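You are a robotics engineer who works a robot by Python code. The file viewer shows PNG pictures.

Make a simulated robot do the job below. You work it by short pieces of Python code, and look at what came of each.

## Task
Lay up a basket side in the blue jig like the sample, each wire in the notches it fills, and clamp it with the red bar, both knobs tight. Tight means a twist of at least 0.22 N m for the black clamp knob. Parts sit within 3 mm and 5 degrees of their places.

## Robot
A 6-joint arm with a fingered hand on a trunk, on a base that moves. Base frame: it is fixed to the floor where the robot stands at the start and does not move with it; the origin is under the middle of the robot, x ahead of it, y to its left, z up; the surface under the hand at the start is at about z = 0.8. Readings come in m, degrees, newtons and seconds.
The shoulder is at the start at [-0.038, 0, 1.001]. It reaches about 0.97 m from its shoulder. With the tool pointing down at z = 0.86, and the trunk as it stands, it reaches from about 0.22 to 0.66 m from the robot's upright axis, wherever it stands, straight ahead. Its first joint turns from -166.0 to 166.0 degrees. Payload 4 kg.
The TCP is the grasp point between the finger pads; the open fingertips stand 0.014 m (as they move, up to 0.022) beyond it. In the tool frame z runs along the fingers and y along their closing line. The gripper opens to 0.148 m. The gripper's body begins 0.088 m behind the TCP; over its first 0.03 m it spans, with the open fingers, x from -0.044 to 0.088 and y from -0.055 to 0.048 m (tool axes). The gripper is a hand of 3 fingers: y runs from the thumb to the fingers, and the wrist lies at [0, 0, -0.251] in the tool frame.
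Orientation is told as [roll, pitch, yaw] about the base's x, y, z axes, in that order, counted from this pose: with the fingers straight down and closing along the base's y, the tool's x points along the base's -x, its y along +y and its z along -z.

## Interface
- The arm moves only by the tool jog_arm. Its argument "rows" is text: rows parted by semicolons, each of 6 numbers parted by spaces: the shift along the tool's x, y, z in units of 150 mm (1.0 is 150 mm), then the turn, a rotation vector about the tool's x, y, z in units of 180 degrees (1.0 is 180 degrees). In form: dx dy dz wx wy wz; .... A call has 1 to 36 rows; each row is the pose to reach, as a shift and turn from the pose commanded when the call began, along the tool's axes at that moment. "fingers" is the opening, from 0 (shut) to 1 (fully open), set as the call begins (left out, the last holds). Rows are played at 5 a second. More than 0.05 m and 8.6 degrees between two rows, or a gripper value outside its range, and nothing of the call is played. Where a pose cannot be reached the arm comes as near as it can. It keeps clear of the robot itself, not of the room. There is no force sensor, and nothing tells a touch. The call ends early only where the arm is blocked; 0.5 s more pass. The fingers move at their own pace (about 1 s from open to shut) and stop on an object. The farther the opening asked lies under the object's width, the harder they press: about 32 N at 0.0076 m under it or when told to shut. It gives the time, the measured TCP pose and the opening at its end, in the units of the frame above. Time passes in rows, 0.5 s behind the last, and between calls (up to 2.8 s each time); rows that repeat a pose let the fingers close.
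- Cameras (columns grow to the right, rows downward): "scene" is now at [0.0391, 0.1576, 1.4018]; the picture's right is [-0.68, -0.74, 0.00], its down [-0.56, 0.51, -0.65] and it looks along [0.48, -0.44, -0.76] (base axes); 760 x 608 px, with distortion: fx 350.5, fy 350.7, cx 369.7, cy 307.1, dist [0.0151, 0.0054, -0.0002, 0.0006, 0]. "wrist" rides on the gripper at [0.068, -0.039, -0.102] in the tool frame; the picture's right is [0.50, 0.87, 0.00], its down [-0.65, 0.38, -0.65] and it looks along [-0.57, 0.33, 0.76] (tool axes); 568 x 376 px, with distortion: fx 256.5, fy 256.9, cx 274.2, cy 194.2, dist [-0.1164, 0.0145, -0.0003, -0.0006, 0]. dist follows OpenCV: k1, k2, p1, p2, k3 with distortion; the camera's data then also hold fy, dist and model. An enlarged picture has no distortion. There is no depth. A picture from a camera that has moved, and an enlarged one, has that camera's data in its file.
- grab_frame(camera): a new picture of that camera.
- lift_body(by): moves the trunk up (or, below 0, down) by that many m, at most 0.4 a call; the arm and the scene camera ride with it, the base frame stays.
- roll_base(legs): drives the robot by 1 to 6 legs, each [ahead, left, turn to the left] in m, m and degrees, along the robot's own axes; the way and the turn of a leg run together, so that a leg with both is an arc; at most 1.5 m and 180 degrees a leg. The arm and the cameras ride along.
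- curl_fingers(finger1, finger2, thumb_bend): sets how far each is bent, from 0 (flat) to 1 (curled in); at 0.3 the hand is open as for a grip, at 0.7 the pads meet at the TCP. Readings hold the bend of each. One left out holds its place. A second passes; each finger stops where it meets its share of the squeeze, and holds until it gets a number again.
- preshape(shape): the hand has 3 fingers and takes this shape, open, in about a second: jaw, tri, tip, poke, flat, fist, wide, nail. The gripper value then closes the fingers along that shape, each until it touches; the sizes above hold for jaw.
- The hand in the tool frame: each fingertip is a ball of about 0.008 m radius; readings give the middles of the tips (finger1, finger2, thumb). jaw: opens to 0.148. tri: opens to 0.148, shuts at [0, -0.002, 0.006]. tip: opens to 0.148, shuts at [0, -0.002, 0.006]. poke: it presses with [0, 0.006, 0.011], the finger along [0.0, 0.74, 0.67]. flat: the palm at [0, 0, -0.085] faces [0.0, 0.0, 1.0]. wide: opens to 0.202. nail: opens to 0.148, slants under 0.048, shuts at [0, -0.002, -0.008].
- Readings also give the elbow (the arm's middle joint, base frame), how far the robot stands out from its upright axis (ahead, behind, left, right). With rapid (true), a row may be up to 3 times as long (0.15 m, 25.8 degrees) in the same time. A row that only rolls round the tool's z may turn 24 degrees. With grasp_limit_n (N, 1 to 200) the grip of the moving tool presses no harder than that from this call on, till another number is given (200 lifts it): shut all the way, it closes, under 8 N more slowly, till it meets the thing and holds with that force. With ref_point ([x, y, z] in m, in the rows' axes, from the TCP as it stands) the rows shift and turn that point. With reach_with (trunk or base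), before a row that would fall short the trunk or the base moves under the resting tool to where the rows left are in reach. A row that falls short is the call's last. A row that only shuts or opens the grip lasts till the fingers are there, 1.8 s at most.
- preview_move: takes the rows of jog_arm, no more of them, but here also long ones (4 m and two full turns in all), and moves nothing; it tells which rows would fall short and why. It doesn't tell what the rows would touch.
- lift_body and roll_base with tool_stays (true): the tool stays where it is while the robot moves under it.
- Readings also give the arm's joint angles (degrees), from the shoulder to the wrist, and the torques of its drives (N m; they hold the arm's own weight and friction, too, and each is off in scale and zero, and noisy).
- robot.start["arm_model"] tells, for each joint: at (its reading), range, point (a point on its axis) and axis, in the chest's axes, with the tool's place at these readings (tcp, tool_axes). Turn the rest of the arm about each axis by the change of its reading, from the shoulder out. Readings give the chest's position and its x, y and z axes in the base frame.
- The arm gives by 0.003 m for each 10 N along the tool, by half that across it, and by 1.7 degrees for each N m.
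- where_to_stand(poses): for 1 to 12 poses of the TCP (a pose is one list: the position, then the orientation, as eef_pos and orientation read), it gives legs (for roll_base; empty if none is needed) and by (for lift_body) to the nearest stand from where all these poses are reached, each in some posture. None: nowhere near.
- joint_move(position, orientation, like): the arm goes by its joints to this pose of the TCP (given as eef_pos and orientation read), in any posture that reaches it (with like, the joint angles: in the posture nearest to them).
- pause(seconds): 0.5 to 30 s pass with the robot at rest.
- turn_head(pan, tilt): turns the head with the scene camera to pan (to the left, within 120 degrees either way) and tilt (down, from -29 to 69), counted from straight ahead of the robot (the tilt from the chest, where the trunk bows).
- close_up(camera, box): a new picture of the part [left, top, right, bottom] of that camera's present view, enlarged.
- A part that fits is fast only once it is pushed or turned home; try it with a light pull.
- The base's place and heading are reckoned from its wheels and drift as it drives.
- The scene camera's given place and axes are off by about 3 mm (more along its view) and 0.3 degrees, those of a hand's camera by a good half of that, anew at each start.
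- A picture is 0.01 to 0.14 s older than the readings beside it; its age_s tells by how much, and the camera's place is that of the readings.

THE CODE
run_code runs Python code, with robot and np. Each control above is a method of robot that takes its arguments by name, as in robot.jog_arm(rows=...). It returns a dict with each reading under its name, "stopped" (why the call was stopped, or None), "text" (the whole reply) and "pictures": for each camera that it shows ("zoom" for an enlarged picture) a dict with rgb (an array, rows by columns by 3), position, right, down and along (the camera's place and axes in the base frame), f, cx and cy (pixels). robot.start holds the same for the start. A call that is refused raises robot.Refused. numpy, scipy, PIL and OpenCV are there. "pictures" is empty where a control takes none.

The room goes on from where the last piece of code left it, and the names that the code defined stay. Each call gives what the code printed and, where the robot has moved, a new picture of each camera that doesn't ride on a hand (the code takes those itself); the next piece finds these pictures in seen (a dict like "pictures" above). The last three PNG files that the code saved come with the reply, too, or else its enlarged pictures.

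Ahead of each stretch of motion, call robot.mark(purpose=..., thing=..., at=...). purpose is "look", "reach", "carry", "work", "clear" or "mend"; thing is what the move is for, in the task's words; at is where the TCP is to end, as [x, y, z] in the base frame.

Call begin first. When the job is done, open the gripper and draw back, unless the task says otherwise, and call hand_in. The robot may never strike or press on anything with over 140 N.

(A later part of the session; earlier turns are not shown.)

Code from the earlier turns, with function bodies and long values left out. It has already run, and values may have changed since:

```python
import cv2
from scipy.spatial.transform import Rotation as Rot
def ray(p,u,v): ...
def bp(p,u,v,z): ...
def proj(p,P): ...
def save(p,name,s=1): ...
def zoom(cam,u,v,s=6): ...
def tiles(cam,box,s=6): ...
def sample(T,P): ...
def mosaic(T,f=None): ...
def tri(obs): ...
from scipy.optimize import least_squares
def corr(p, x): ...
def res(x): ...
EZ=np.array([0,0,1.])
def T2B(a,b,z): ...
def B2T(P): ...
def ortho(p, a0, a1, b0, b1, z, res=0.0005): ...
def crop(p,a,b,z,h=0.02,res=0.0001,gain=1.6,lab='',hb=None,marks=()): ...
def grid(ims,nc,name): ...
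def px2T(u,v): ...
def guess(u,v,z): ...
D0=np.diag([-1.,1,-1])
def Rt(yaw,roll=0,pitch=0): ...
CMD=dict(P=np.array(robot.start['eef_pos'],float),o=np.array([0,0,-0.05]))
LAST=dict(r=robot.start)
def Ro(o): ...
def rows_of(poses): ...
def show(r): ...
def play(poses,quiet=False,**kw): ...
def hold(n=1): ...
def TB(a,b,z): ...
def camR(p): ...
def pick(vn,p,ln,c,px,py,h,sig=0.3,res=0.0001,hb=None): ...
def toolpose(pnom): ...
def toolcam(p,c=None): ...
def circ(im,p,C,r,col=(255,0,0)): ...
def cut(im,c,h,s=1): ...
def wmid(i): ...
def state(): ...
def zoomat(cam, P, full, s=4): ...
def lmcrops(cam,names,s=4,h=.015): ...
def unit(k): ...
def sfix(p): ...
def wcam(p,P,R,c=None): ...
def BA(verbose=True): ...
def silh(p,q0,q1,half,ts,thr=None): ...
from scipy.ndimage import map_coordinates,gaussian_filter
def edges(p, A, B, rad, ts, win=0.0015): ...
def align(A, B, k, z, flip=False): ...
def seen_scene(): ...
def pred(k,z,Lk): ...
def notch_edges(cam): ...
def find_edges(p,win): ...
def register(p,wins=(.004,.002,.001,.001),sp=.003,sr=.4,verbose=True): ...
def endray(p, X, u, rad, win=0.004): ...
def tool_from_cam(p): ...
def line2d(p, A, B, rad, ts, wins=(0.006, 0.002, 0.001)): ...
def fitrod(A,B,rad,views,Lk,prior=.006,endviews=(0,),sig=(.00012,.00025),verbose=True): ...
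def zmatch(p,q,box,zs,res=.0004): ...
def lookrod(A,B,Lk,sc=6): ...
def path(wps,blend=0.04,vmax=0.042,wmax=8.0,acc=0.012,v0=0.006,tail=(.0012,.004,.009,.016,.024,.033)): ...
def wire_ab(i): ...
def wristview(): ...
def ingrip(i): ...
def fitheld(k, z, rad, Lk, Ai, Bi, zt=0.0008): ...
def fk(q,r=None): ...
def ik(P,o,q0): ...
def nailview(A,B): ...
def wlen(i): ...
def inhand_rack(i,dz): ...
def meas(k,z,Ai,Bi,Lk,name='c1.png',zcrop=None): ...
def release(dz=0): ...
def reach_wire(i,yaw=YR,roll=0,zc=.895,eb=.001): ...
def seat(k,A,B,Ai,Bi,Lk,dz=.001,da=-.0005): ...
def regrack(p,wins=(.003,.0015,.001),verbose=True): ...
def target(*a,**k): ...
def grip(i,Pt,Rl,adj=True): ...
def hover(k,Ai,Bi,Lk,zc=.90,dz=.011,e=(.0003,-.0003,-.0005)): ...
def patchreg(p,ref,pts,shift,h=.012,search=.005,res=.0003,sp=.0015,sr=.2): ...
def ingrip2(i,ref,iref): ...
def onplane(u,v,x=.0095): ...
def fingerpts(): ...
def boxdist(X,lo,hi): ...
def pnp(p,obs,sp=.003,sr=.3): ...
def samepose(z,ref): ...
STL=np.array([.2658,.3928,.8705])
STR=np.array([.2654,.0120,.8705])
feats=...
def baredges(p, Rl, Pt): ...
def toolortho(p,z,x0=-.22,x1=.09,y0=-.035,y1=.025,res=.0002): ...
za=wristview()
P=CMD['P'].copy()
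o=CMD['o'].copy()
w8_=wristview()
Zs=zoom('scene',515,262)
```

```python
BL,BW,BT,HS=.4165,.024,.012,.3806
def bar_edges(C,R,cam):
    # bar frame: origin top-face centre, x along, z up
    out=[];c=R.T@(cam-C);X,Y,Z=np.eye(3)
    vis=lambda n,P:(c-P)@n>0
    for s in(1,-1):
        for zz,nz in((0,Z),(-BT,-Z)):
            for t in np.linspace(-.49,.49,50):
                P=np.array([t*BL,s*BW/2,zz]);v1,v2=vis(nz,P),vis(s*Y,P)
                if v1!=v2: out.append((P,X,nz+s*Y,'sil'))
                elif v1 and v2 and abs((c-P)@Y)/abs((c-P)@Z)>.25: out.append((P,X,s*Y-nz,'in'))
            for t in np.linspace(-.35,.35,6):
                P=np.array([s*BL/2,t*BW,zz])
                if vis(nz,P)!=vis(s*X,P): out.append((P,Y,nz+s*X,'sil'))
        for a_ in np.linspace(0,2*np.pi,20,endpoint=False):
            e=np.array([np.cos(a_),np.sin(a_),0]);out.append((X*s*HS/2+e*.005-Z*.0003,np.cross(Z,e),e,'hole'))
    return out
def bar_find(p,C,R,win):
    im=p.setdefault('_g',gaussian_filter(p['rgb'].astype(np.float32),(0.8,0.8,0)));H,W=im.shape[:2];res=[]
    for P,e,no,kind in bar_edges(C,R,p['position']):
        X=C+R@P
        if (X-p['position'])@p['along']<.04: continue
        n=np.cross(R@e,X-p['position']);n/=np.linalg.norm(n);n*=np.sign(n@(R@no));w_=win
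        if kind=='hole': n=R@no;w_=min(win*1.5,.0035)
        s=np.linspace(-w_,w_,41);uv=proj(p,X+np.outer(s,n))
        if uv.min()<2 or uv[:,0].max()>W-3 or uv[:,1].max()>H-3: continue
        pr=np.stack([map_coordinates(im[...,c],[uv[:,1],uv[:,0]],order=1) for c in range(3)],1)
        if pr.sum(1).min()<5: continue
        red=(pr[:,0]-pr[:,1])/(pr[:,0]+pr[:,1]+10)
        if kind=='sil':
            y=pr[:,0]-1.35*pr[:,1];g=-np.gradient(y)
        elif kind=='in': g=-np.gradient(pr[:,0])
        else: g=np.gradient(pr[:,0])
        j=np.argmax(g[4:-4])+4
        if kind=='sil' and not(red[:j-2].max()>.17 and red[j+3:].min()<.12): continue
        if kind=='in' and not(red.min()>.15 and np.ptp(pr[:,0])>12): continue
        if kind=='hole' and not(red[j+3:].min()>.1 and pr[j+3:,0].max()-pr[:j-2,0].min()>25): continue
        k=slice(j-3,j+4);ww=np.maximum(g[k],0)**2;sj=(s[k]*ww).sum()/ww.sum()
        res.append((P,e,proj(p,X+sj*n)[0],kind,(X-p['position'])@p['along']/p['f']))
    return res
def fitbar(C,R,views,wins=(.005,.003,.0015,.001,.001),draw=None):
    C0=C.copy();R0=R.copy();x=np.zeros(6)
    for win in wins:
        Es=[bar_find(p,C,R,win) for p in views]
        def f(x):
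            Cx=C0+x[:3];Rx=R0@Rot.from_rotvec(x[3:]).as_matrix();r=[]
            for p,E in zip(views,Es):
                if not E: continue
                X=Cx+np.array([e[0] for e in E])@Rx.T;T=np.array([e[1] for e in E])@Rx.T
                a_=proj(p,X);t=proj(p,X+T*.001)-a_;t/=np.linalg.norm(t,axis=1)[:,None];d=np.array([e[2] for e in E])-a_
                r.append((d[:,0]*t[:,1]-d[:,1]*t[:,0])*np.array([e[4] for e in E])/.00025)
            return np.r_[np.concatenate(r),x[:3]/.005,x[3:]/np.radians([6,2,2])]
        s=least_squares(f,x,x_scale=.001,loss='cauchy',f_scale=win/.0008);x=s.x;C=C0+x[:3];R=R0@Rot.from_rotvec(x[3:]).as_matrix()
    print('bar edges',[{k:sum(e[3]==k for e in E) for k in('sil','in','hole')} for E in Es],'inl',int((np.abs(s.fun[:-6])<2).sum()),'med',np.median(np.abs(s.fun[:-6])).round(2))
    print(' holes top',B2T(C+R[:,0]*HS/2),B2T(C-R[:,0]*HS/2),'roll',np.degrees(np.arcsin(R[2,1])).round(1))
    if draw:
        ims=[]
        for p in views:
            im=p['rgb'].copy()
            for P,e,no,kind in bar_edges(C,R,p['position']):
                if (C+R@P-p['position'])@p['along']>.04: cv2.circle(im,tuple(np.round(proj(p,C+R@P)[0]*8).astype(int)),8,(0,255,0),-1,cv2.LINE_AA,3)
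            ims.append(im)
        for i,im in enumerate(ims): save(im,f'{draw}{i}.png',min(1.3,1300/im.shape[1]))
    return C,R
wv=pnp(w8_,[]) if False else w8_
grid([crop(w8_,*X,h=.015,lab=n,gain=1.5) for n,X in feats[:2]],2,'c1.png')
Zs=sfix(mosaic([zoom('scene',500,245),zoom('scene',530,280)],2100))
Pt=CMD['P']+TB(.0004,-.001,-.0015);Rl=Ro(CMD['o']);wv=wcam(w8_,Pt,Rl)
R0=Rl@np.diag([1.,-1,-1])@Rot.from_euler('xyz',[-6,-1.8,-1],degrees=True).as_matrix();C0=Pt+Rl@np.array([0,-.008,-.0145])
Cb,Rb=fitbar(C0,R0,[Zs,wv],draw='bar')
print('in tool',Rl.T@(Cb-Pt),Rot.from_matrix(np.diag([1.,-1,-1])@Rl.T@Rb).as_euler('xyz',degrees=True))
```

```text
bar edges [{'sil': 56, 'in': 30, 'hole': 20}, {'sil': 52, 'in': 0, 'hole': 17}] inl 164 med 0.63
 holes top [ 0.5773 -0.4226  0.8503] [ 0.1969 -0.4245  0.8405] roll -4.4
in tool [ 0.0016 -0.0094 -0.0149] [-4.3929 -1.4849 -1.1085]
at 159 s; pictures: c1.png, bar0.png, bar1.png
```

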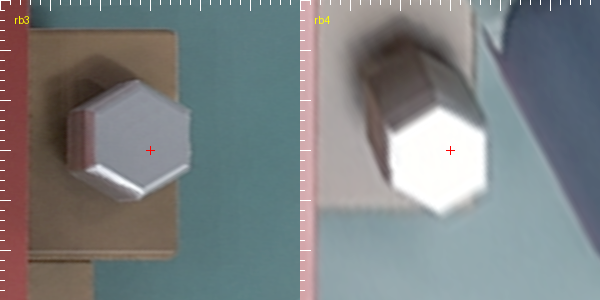

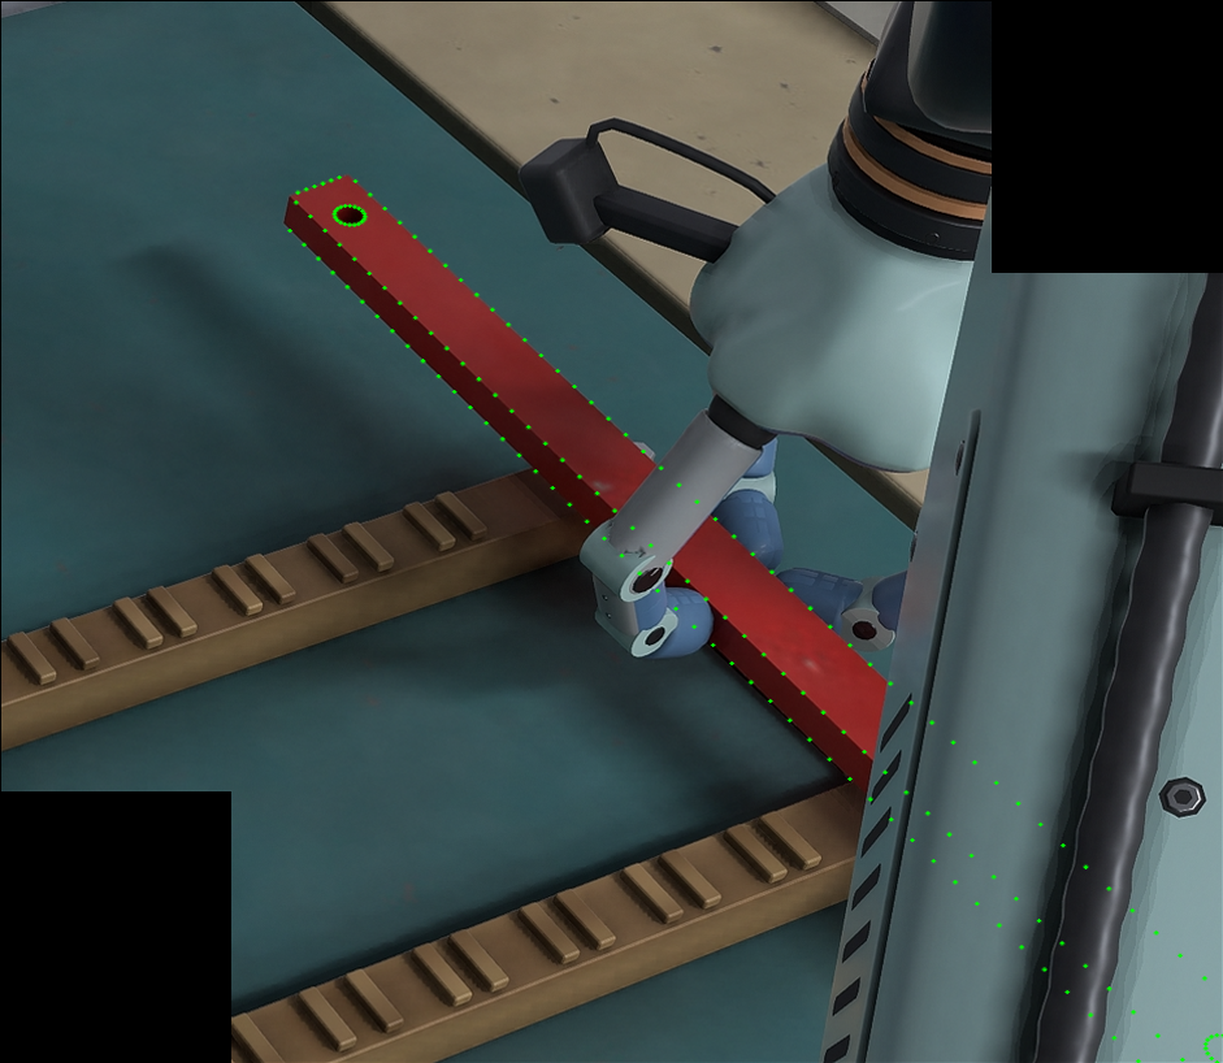

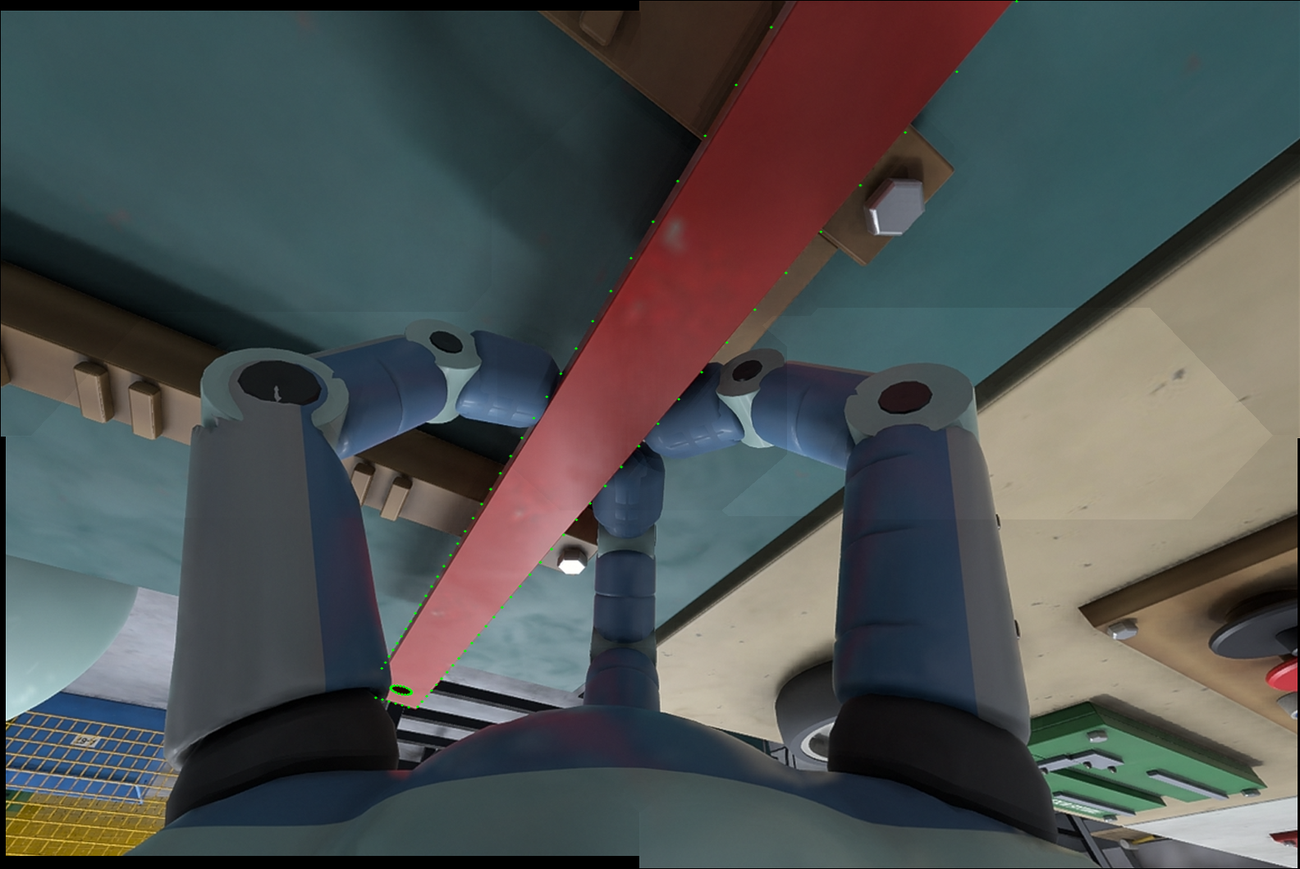

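```python
Ci=Rl.T@(Cb-Pt);Ri=Rl.T@Rb
ux=TB(*(STL-STR));ux/=np.linalg.norm(ux);RB=np.stack([ux,np.cross(EZ,ux),EZ],1);CM=TB(*((STL+STR)/2))
def eul(R):
    o=Rot.from_matrix(R@D0).as_euler('xyz',degrees=True);o[2]=CMD['o'][2]+(o[2]-CMD['o'][2]+180)%360-180;return o
Rt_=RB@Ri.T;H=np.r_[CM[:2],.8905]-Rt_@Ci-TB(.0008,.0003,-.0016);o=eul(Rt_);print(B2T(H),o)
P=CMD['P'].copy();o0=CMD['o'].copy()
pp=path([(np.r_[P[:2],.92],np.r_[o[:2],o0[2]]),(np.r_[H[:2],.92],o),(H,o)],blend=.04,v0=.005,acc=.007,vmax=.036,wmax=6.5,tail=(.001,.003,.007,.012,.018,.024,.03));print(len(pp),robot.preview_move(rows=rows_of(pp))['text'])
r=play(pp)
def lookbar(draw='bar'):
    global Ci,Ri
    w=register(wristview());Pt,Rl=tool_from_cam(w);C0=Pt+Rl@Ci;R0=Rl@Ri;full=sfix(seen_scene())
    s=sfix(mosaic([zoom('scene',*proj(full,C0+R0[:,0]*t)[0],6) for t in (-.165,0,.165)],2100))
    C,R=fitbar(C0,R0,[s,w],draw=draw);Ci=Rl.T@(C-Pt);Ri=Rl.T@R
    print('true-cmd',np.round(B2T(Pt-CMD['P'])*1e3,1),'in tool',Ci,Rot.from_matrix(np.diag([1.,-1,-1])@Ri).as_euler('xyz',degrees=True))
    for nme,st,sg in(('L',STL,1),('R',STR,-1)):
        print(' hole bottom - stud top',nme,np.round((B2T(C+R@np.array([sg*HS/2,0,-BT]))-st)*1e3,1))
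    return C,R,s,w
Cb,Rb,s5,w5=lookbar()
```

```text
[0.273  0.2003 0.8766] [  -4.4221   -1.3954 -107.3408]
28 every row is in reach
fingertips at the last pose, as now bent (base frame): [[0.335, 0.113, 0.886], [0.328, 0.093, 0.886], [0.299, 0.111, 0.886]]
t 164.8 T [0.2738 0.1998 0.8749] err mm [ 0.8 -0.5 -1.7] ori [-4.2, -1.5, -107.3] open 0.021 stop None
  q [-16.7, 3.8, 0.0, 122.7, -3.0, 47.1, 35.9] tau [-0.53, -14.81, -0.22, -5.79, 0.08, 0.18, 0.07] tips [[0.0103, 0.0087, -0.0118], [-0.0065, 0.0085, -0.0125], [0.0008, -0.0253, -0.0075]] chest [-0.0669, -0.0003, 1.0068]
reg n 78 inl 77 notches 7 d mm [ 0.3   0.21 -0.89] deg [-0.27  0.14  0.01] med 0.43
bar edges [{'sil': 106, 'in': 47, 'hole': 40}, {'sil': 74, 'in': 0, 'hole': 20}] inl 285 med 0.46
 holes top [0.2561 0.3947 0.8848] [0.2745 0.0147 0.8972] roll -5.6
true-cmd [ 1.2  0.7 -1.4] in tool [ 0.0035 -0.01   -0.0152] [-9.8681  0.4188  1.4848]
 hole bottom - stud top L [-8.5  1.6  2.3]
 hole bottom - stud top R [10.3  2.4 14.8]
at 165 s; pictures: scene, bar0.png, bar1.png
```

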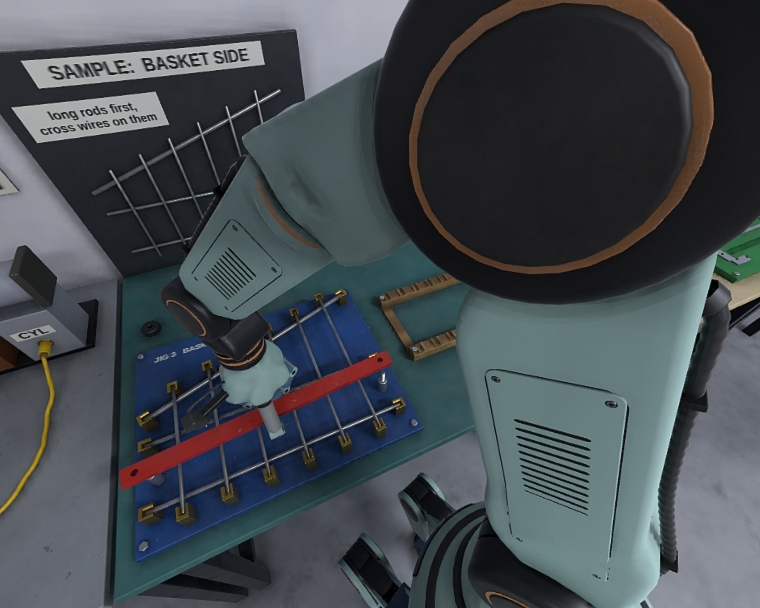

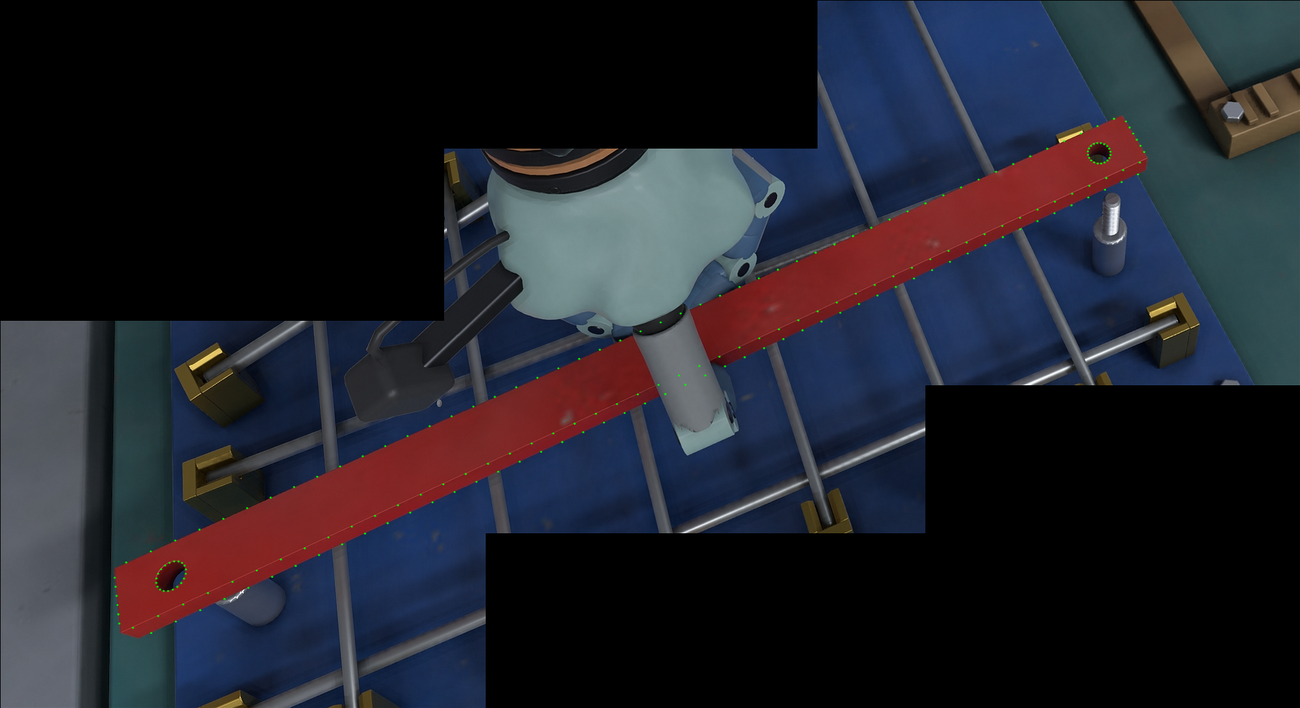

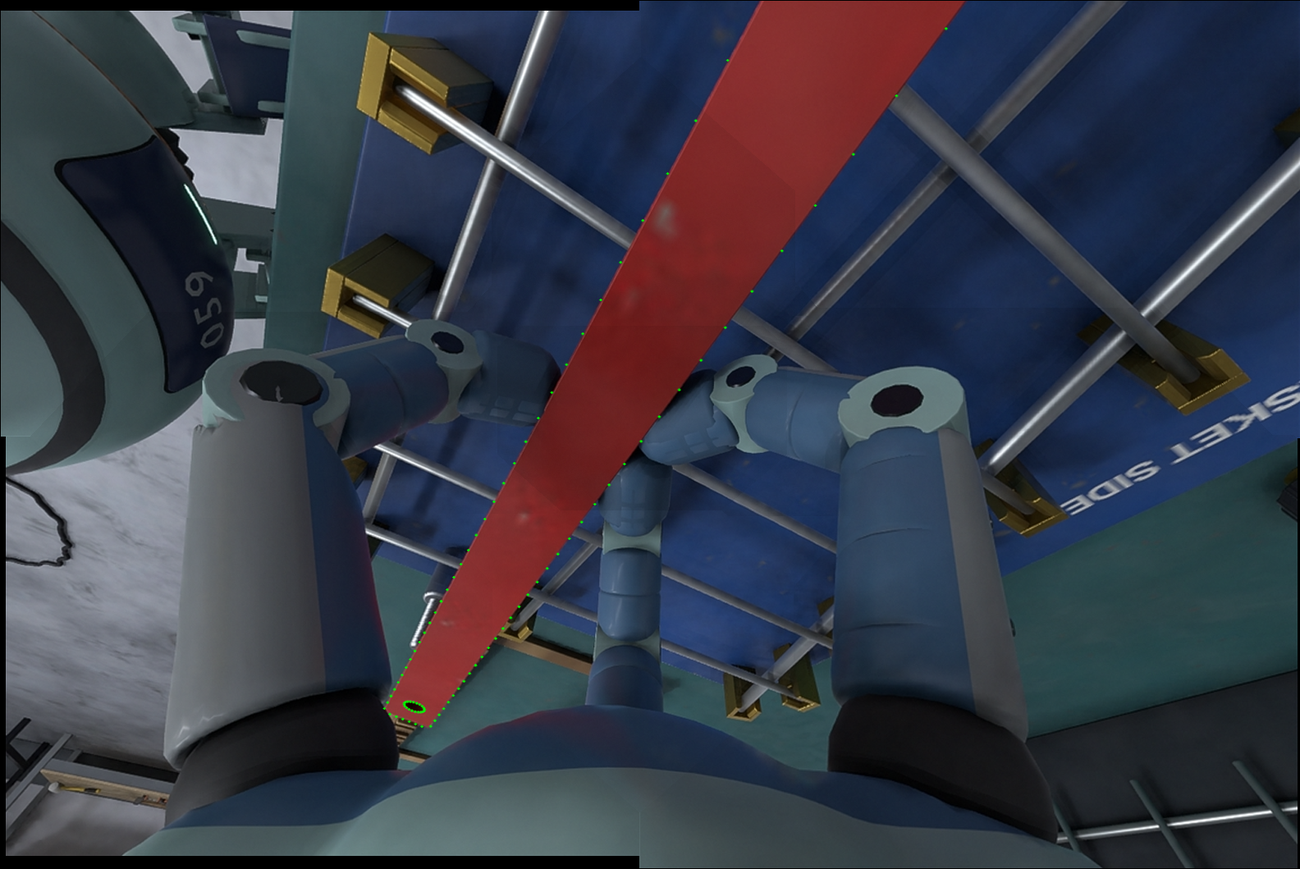

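```python
import inspect
Cb,Rb,s,w=lookbar()
print(B2T(CM),RB, STL,STR)
```

```text
reg n 79 inl 77 notches 7 d mm [ 0.26  0.19 -0.91] deg [-0.27  0.15  0.01] med 0.49
bar edges [{'sil': 106, 'in': 47, 'hole': 40}, {'sil': 74, 'in': 0, 'hole': 20}] inl 283 med 0.43
 holes top [0.2561 0.3947 0.8849] [0.2745 0.0147 0.8971] roll -5.7
true-cmd [ 1.2  0.7 -1.4] in tool [ 0.0035 -0.01   -0.0152] [-9.9099  0.401   1.4809]
 hole bottom - stud top L [-8.5  1.5  2.4]
 hole bottom - stud top R [10.3  2.4 14.7]
[0.2656 0.2024 0.8705] [[ 0.3183 -0.948   0.    ]
 [ 0.948   0.3183  0.    ]
 [ 0.      0.      1.    ]] [0.2658 0.3928 0.8705] [0.2654 0.012  0.8705]
at 165 s; pictures: bar0.png, bar1.png
```

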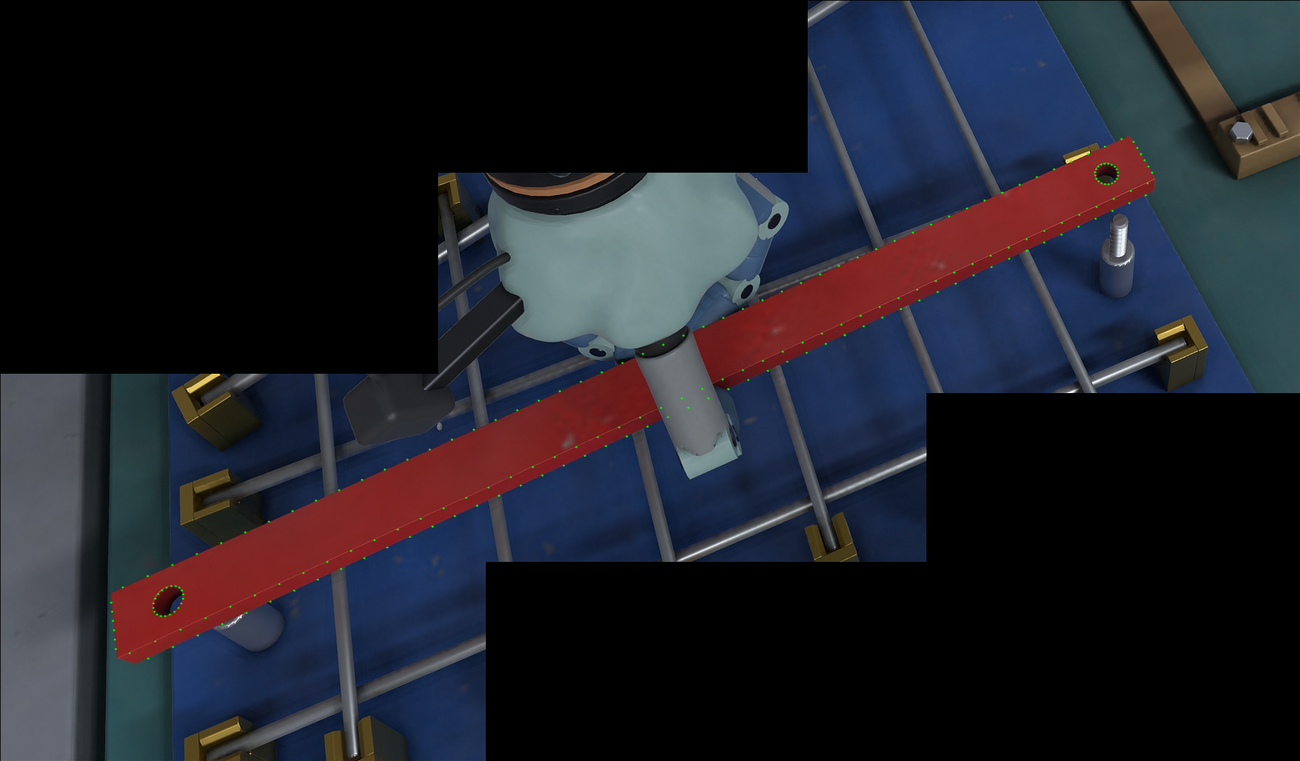

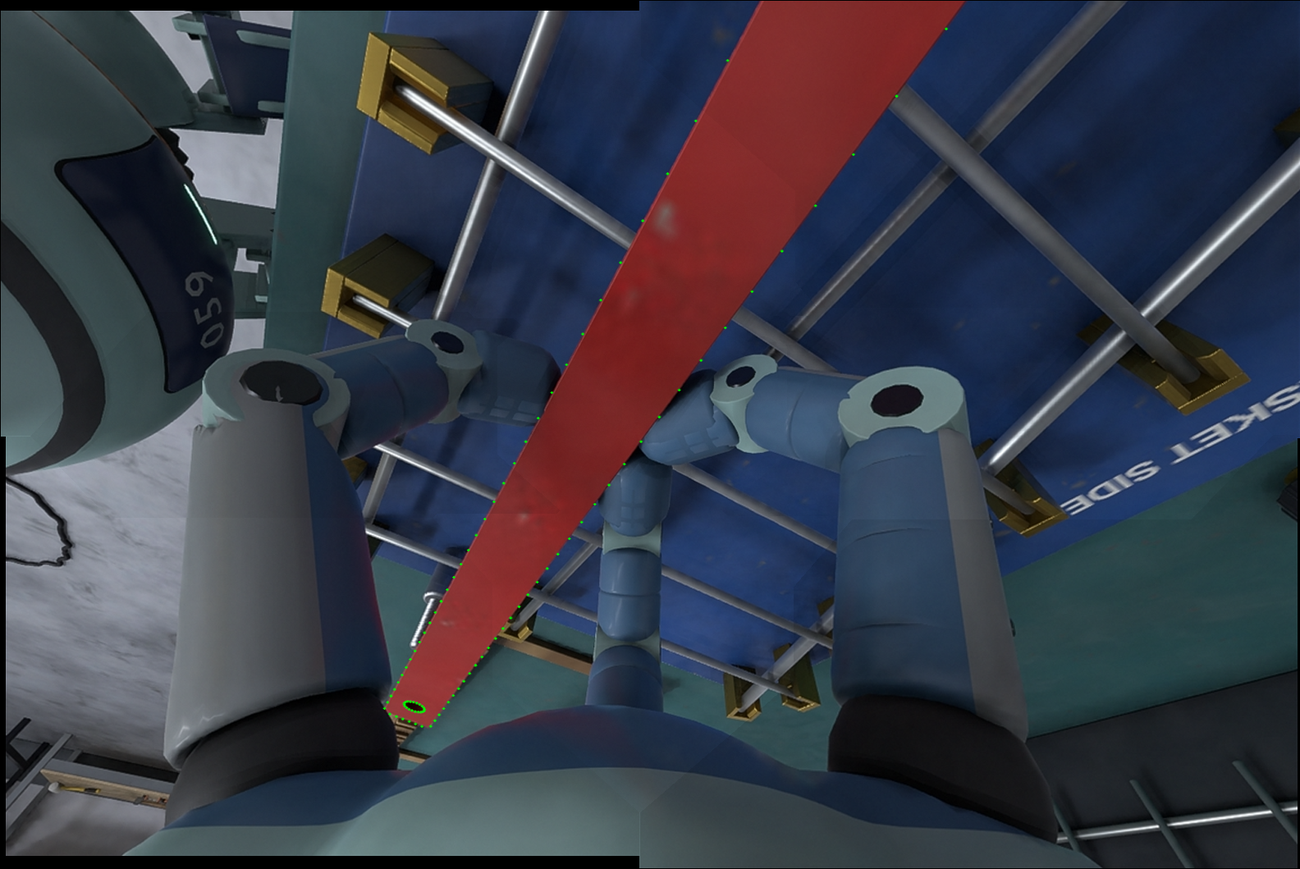

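```python
def bartarget(ztop):
    dR=RB@Rb.T
    Ct=np.r_[CM[:2],ztop]
    return Ct+dR@(CMD['P']-Cb),eul(dR@Ro(CMD['o']))
P,o=bartarget(0.8855);print(B2T(P),o)
tips=np.array(LAST['r']['fingertips'])
for t in tips:
    q=Ri.T@(t-Ci);print('tip in bar frame',np.round(q*1e3,1),' at seat',np.round(B2T(np.r_[CM[:2],0.856]+RB@q),4))
# distal joints
for ang,t in zip((30,150,-90),tips):
    u=np.array([np.cos(np.radians(ang)),np.sin(np.radians(ang)),0])
    for nmx,d in (('distal',t+u*.021+np.array([0,0,-.003])),('knuckle',u*.06+np.array([0,0,-.043]))):
        q=Ri.T@(d-Ci);print(ang,nmx,np.round(B2T(np.r_[CM[:2],0.856]+RB@q),4))
print(robot.preview_move(rows=rows_of([(P,o),bartarget(.856)]))['text'])
```

```text
[0.2716 0.1981 0.8703] [ -10.1523    0.2936 -110.2032]
tip in bar frame [  6.4 -18.   -6.6]  at seat [0.2836 0.2087 0.8494]
tip in bar frame [-10.4 -17.5  -5.9]  at seat [0.2831 0.1919 0.8501]
tip in bar frame [-2.2 16.5 -5. ]  at seat [0.2491 0.2002 0.851 ]
30 distal [0.295  0.2266 0.8506]
30 knuckle [0.3111 0.2496 0.8766]
150 distal [0.2934 0.1735 0.8512]
150 knuckle [0.3082 0.1457 0.8763]
-90 distal [0.229  0.2007 0.8576]
-90 knuckle [0.221  0.2001 0.892 ]
every row is in reach
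fingertips at the last pose, as now bent (base frame): [[0.334, 0.108, 0.85], [0.329, 0.093, 0.85], [0.298, 0.11, 0.851]]
at 165 s; pictures: scene
```

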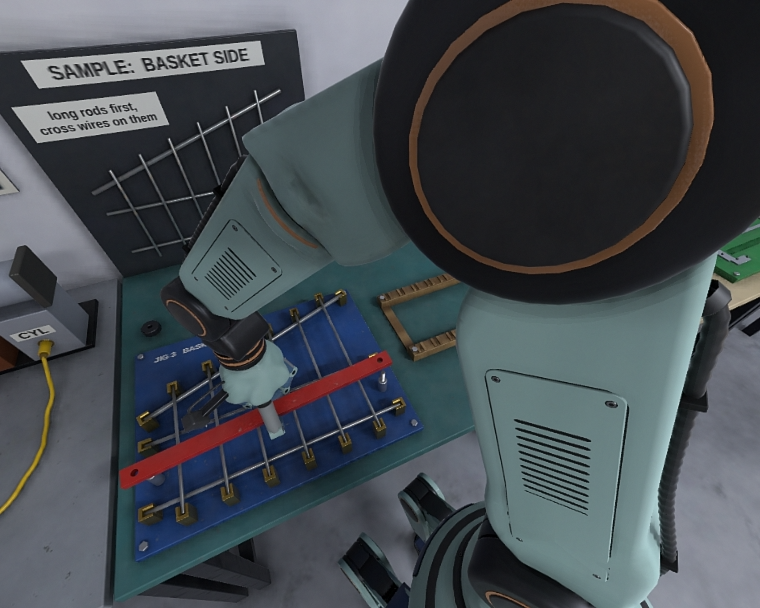

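```python
def bartarget(ztop,roll=-2.5,zc=None):
    Rt_=RB@Rot.from_euler('x',roll,degrees=True).as_matrix()
    dR=Rt_@Rb.T
    zc=BT*.75 if zc is None else zc
    Ct=np.r_[CM[:2],ztop];off=Rt_@np.array([0,0,-zc]);Ct[:2]-=off[:2]
    return Ct+dR@(CMD['P']-Cb),eul(dR@Ro(CMD['o']))
P,o=bartarget(0.8860);print(B2T(P),o)
robot.mark(purpose='carry',thing='red bar',at=[float(x) for x in bartarget(.857)[0]])
ts=[.12,.35,.6,.82,.95,1]
play([(CMD['P']+(P-CMD['P'])*t,CMD['o']+(o-CMD['o'])*t) for t in ts])
Cb,Rb,s,w=lookbar()
```

```text
[0.2719 0.1981 0.871 ] [  -7.6533    0.365  -110.1888]
t 166.3 T [0.2729 0.1991 0.87  ] err mm [ 1.  1. -1.] ori [-7.6, 0.4, -110.2] open 0.0209 stop None
  q [-13.9, 5.0, 0.0, 122.0, 2.6, 48.2, 32.1] tau [-0.21, -15.14, -0.17, -6.14, 0.09, 0.32, -0.03] tips [[0.0103, 0.0087, -0.0118], [-0.0065, 0.0085, -0.0125], [0.0008, -0.0253, -0.0075]] chest [-0.067, -0.0003, 1.0068]
reg n 57 inl 53 notches 9 d mm [ 0.48  0.42 -0.37] deg [-0.01  0.03  0.07] med 0.36
bar edges [{'sil': 106, 'in': 47, 'hole': 40}, {'sil': 76, 'in': 0, 'hole': 20}] inl 283 med 0.45
 holes top [0.2658 0.3932 0.8866] [0.2643 0.0126 0.8863] roll -2.0
true-cmd [ 0.9  1.1 -1.2] in tool [ 0.0035 -0.01   -0.0154] [-9.6125  0.5295  1.4306]
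 hole bottom - stud top L [0.5 0.4 4.1]
 hole bottom - stud top R [-0.7  0.6  3.8]
at 166 s; pictures: scene, bar0.png, bar1.png
```

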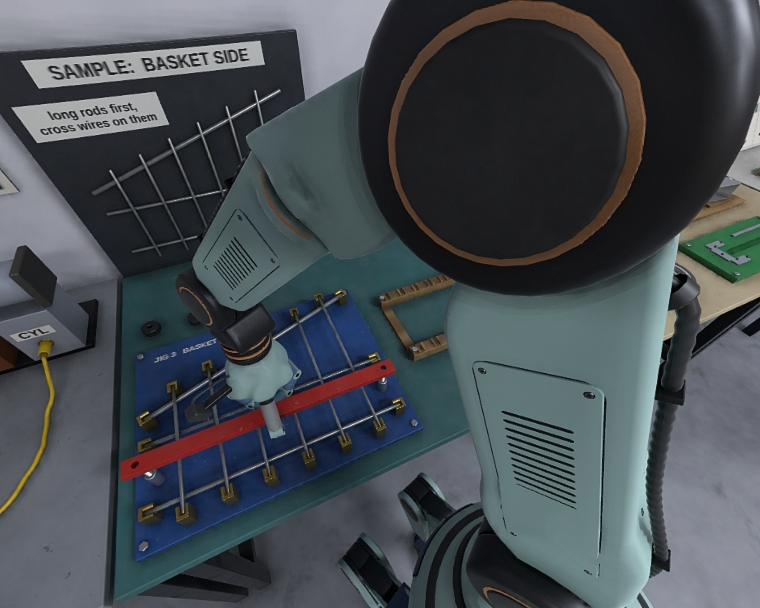

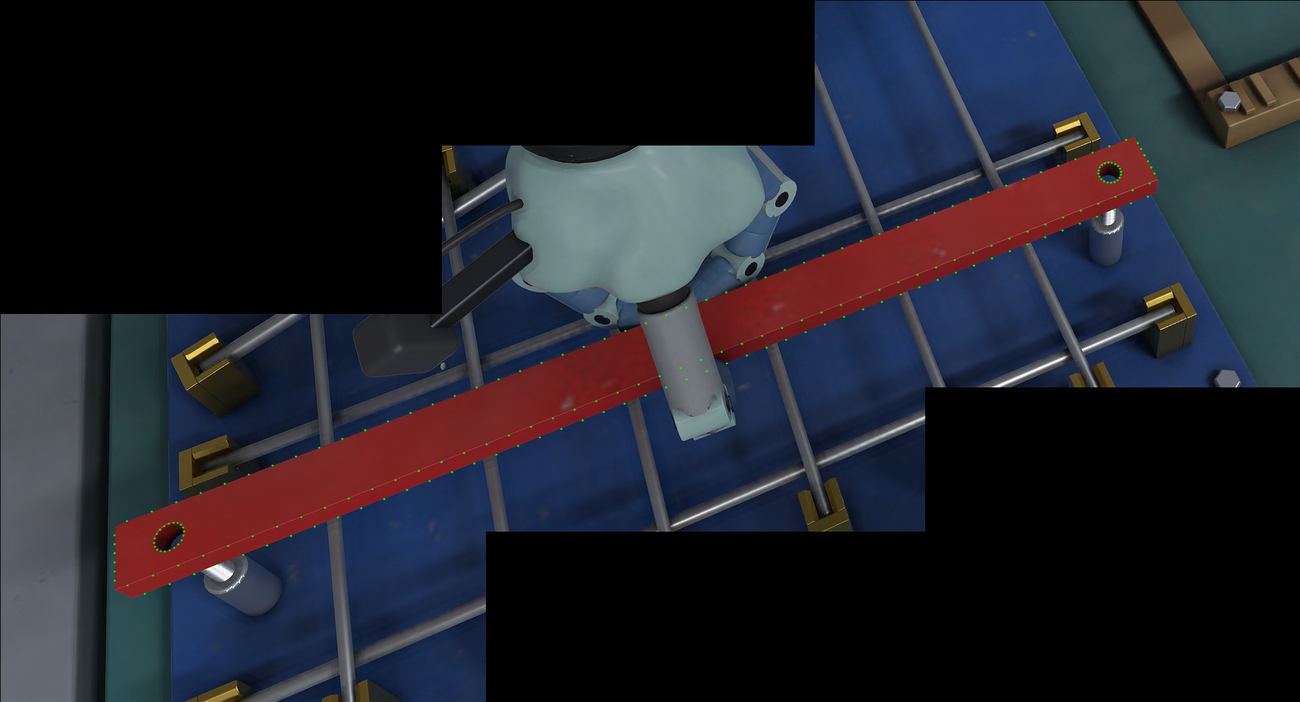

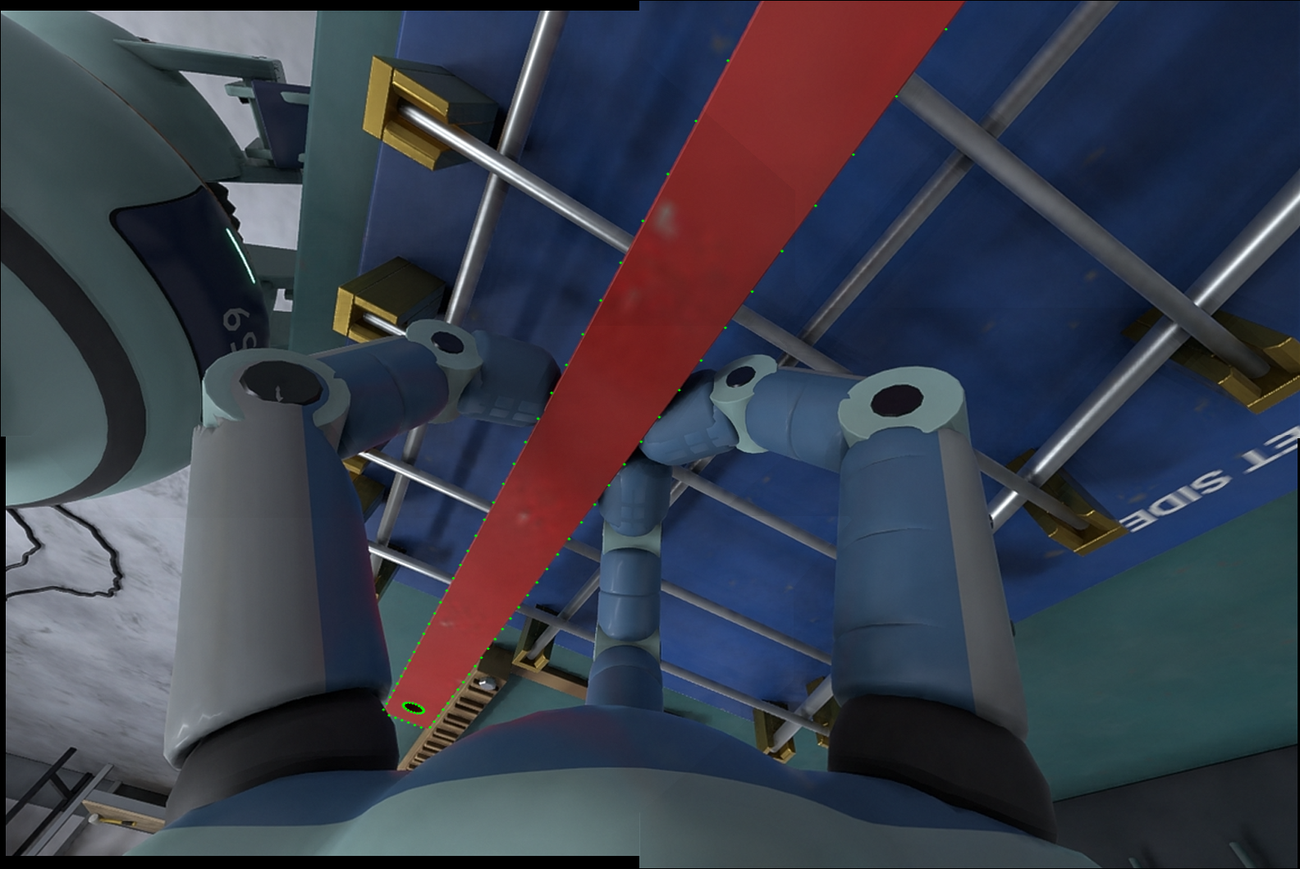

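```python
P,o=bartarget(0.8755,roll=-2.0);print(B2T(P),o)
P0,o0=CMD['P'].copy(),CMD['o'].copy()
poses=[]
for t,tz in zip([.6,1,1,1,1,1],[.1,.27,.47,.7,.9,1]):
    q=P0+(P-P0)*t;q[2]=P0[2]+(P[2]-P0[2])*tz;poses.append((q,o0+(o-o0)*t))
play(poses)
Cb,Rb,s,w=lookbar()
```

```text
[0.2721 0.1977 0.8601] [  -7.6818    0.3141 -110.0118]
t 167.7 T [0.2721 0.1985 0.8594] err mm [-0.   0.8 -0.7] ori [-7.6, 0.5, -110.2] open 0.0206 stop None
  q [-13.8, 6.1, 0.0, 122.7, 2.7, 46.2, 31.9] tau [-0.68, -15.0, -0.29, -5.46, 0.1, 0.22, 0.09] tips [[0.0103, 0.0087, -0.0118], [-0.0065, 0.0085, -0.0125], [0.0008, -0.0253, -0.0075]] chest [-0.0669, -0.0003, 1.0068]
reg n 39 inl 38 notches 6 d mm [1.12 0.53 0.2 ] deg [0.16 0.02 0.28] med 0.36
bar edges [{'sil': 106, 'in': 47, 'hole': 39}, {'sil': 73, 'in': 0, 'hole': 12}] inl 269 med 0.53
 holes top [0.2678 0.3927 0.8827] [0.2639 0.0124 0.8685] roll -1.4
true-cmd [ 1.4  1.5 -0.8] in tool [ 0.0033 -0.0099 -0.0151] [-9.0289 -1.448   1.3508]
 hole bottom - stud top L [2.3 0.4 0.2]
 hole bottom - stud top R [ -1.2   0.9 -14. ]
at 168 s; pictures: scene, bar0.png, bar1.png
```

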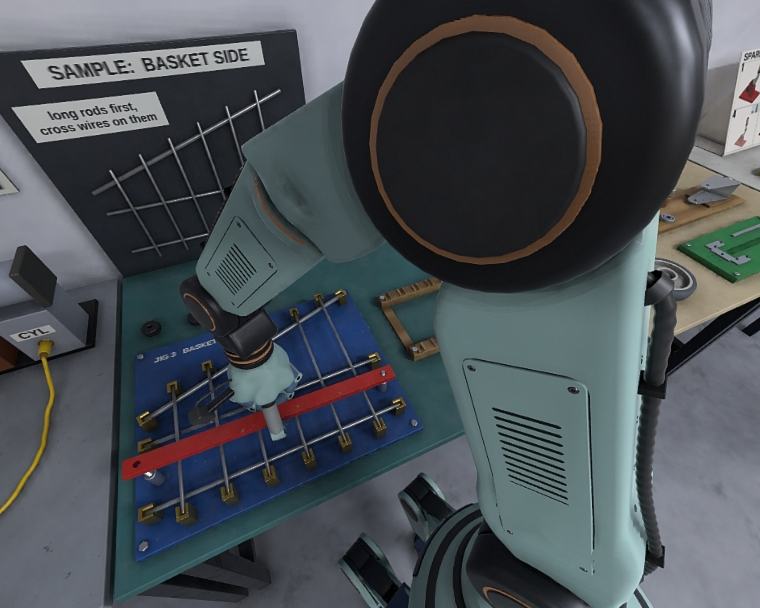

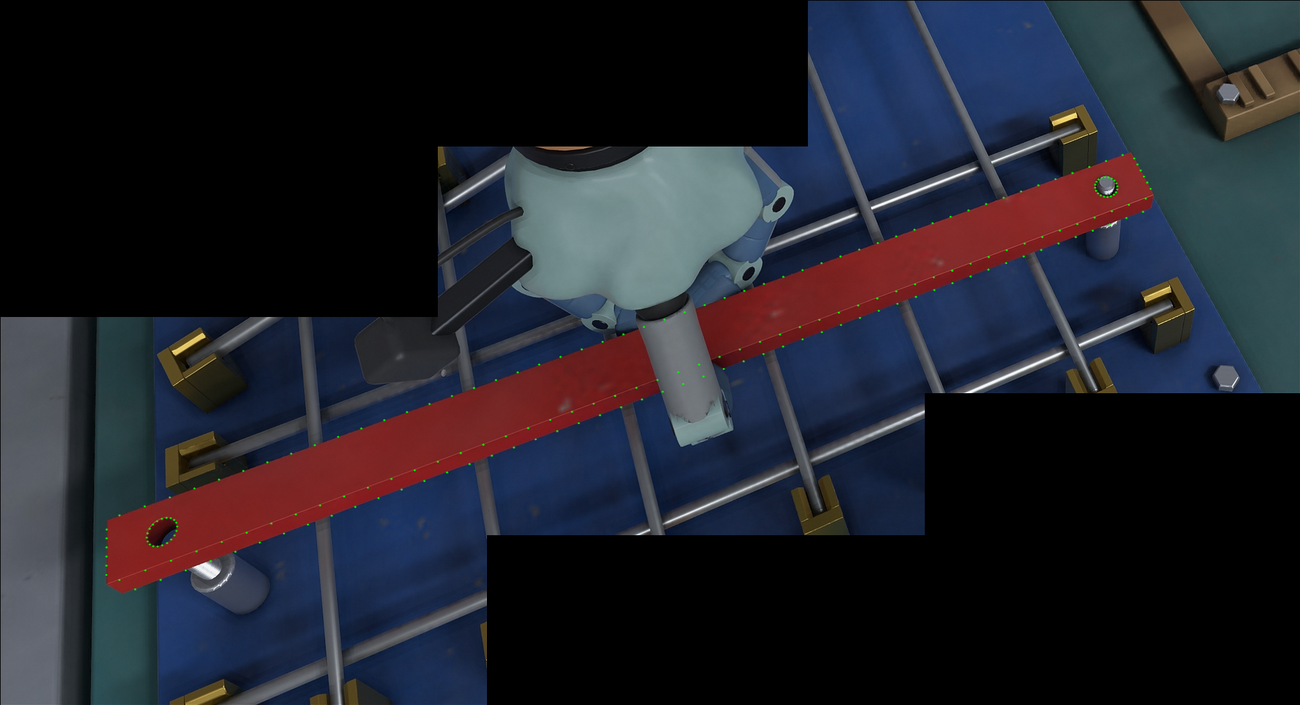

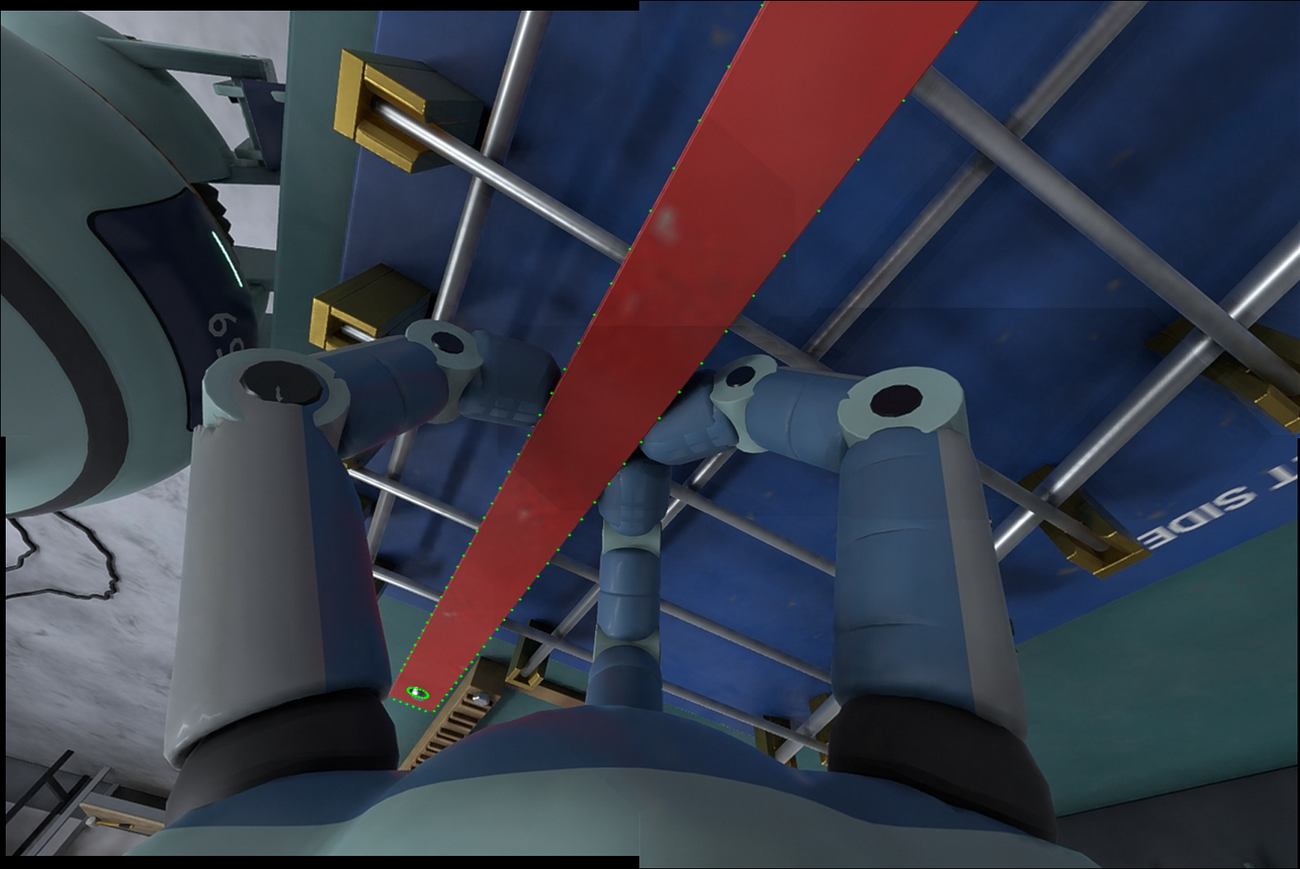

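```python
robot.mark(purpose='mend',thing='red bar',at=[float(x) for x in CMD['P']])
P=CMD['P']+TB(-.0007,-.0005,0)-TB(0,0,0);o=CMD['o']+np.array([0,0,.55])
P0,o0=CMD['P'].copy(),CMD['o'].copy()
play([(P0+(P-P0)*t,o0+(o-o0)*t) for t in (.4,.8,1)])
Cb,Rb,s,w=lookbar()
```

```text
t 168.4 T [0.2719 0.1975 0.8588] err mm [ 0.5  0.3 -1.3] ori [-7.6, 0.4, -109.6] open 0.0206 stop None
  q [-13.7, 6.1, 0.0, 122.7, 2.5, 46.3, 31.4] tau [-0.16, -14.85, -0.3, -5.49, -0.06, 0.39, 0.06] tips [[0.0103, 0.0087, -0.0118], [-0.0065, 0.0085, -0.0125], [0.0008, -0.0253, -0.0075]] chest [-0.0669, -0.0002, 1.0068]
reg n 40 inl 37 notches 7 d mm [ 1.48 -0.31 -0.79] deg [ 0.11 -0.01  0.34] med 0.35
bar edges [{'sil': 106, 'in': 48, 'hole': 40}, {'sil': 77, 'in': 0, 'hole': 20}] inl 286 med 0.53
 holes top [0.266  0.3915 0.8749] [0.265  0.0109 0.8743] roll -1.3
true-cmd [ 1.8  0.6 -1.7] in tool [ 0.0035 -0.0098 -0.015 ] [-8.8928  0.5308  1.0503]
 hole bottom - stud top L [ 0.4 -1.3 -7.6]
 hole bottom - stud top R [-0.1 -1.1 -8.2]
at 168 s; pictures: scene, bar0.png, bar1.png
```

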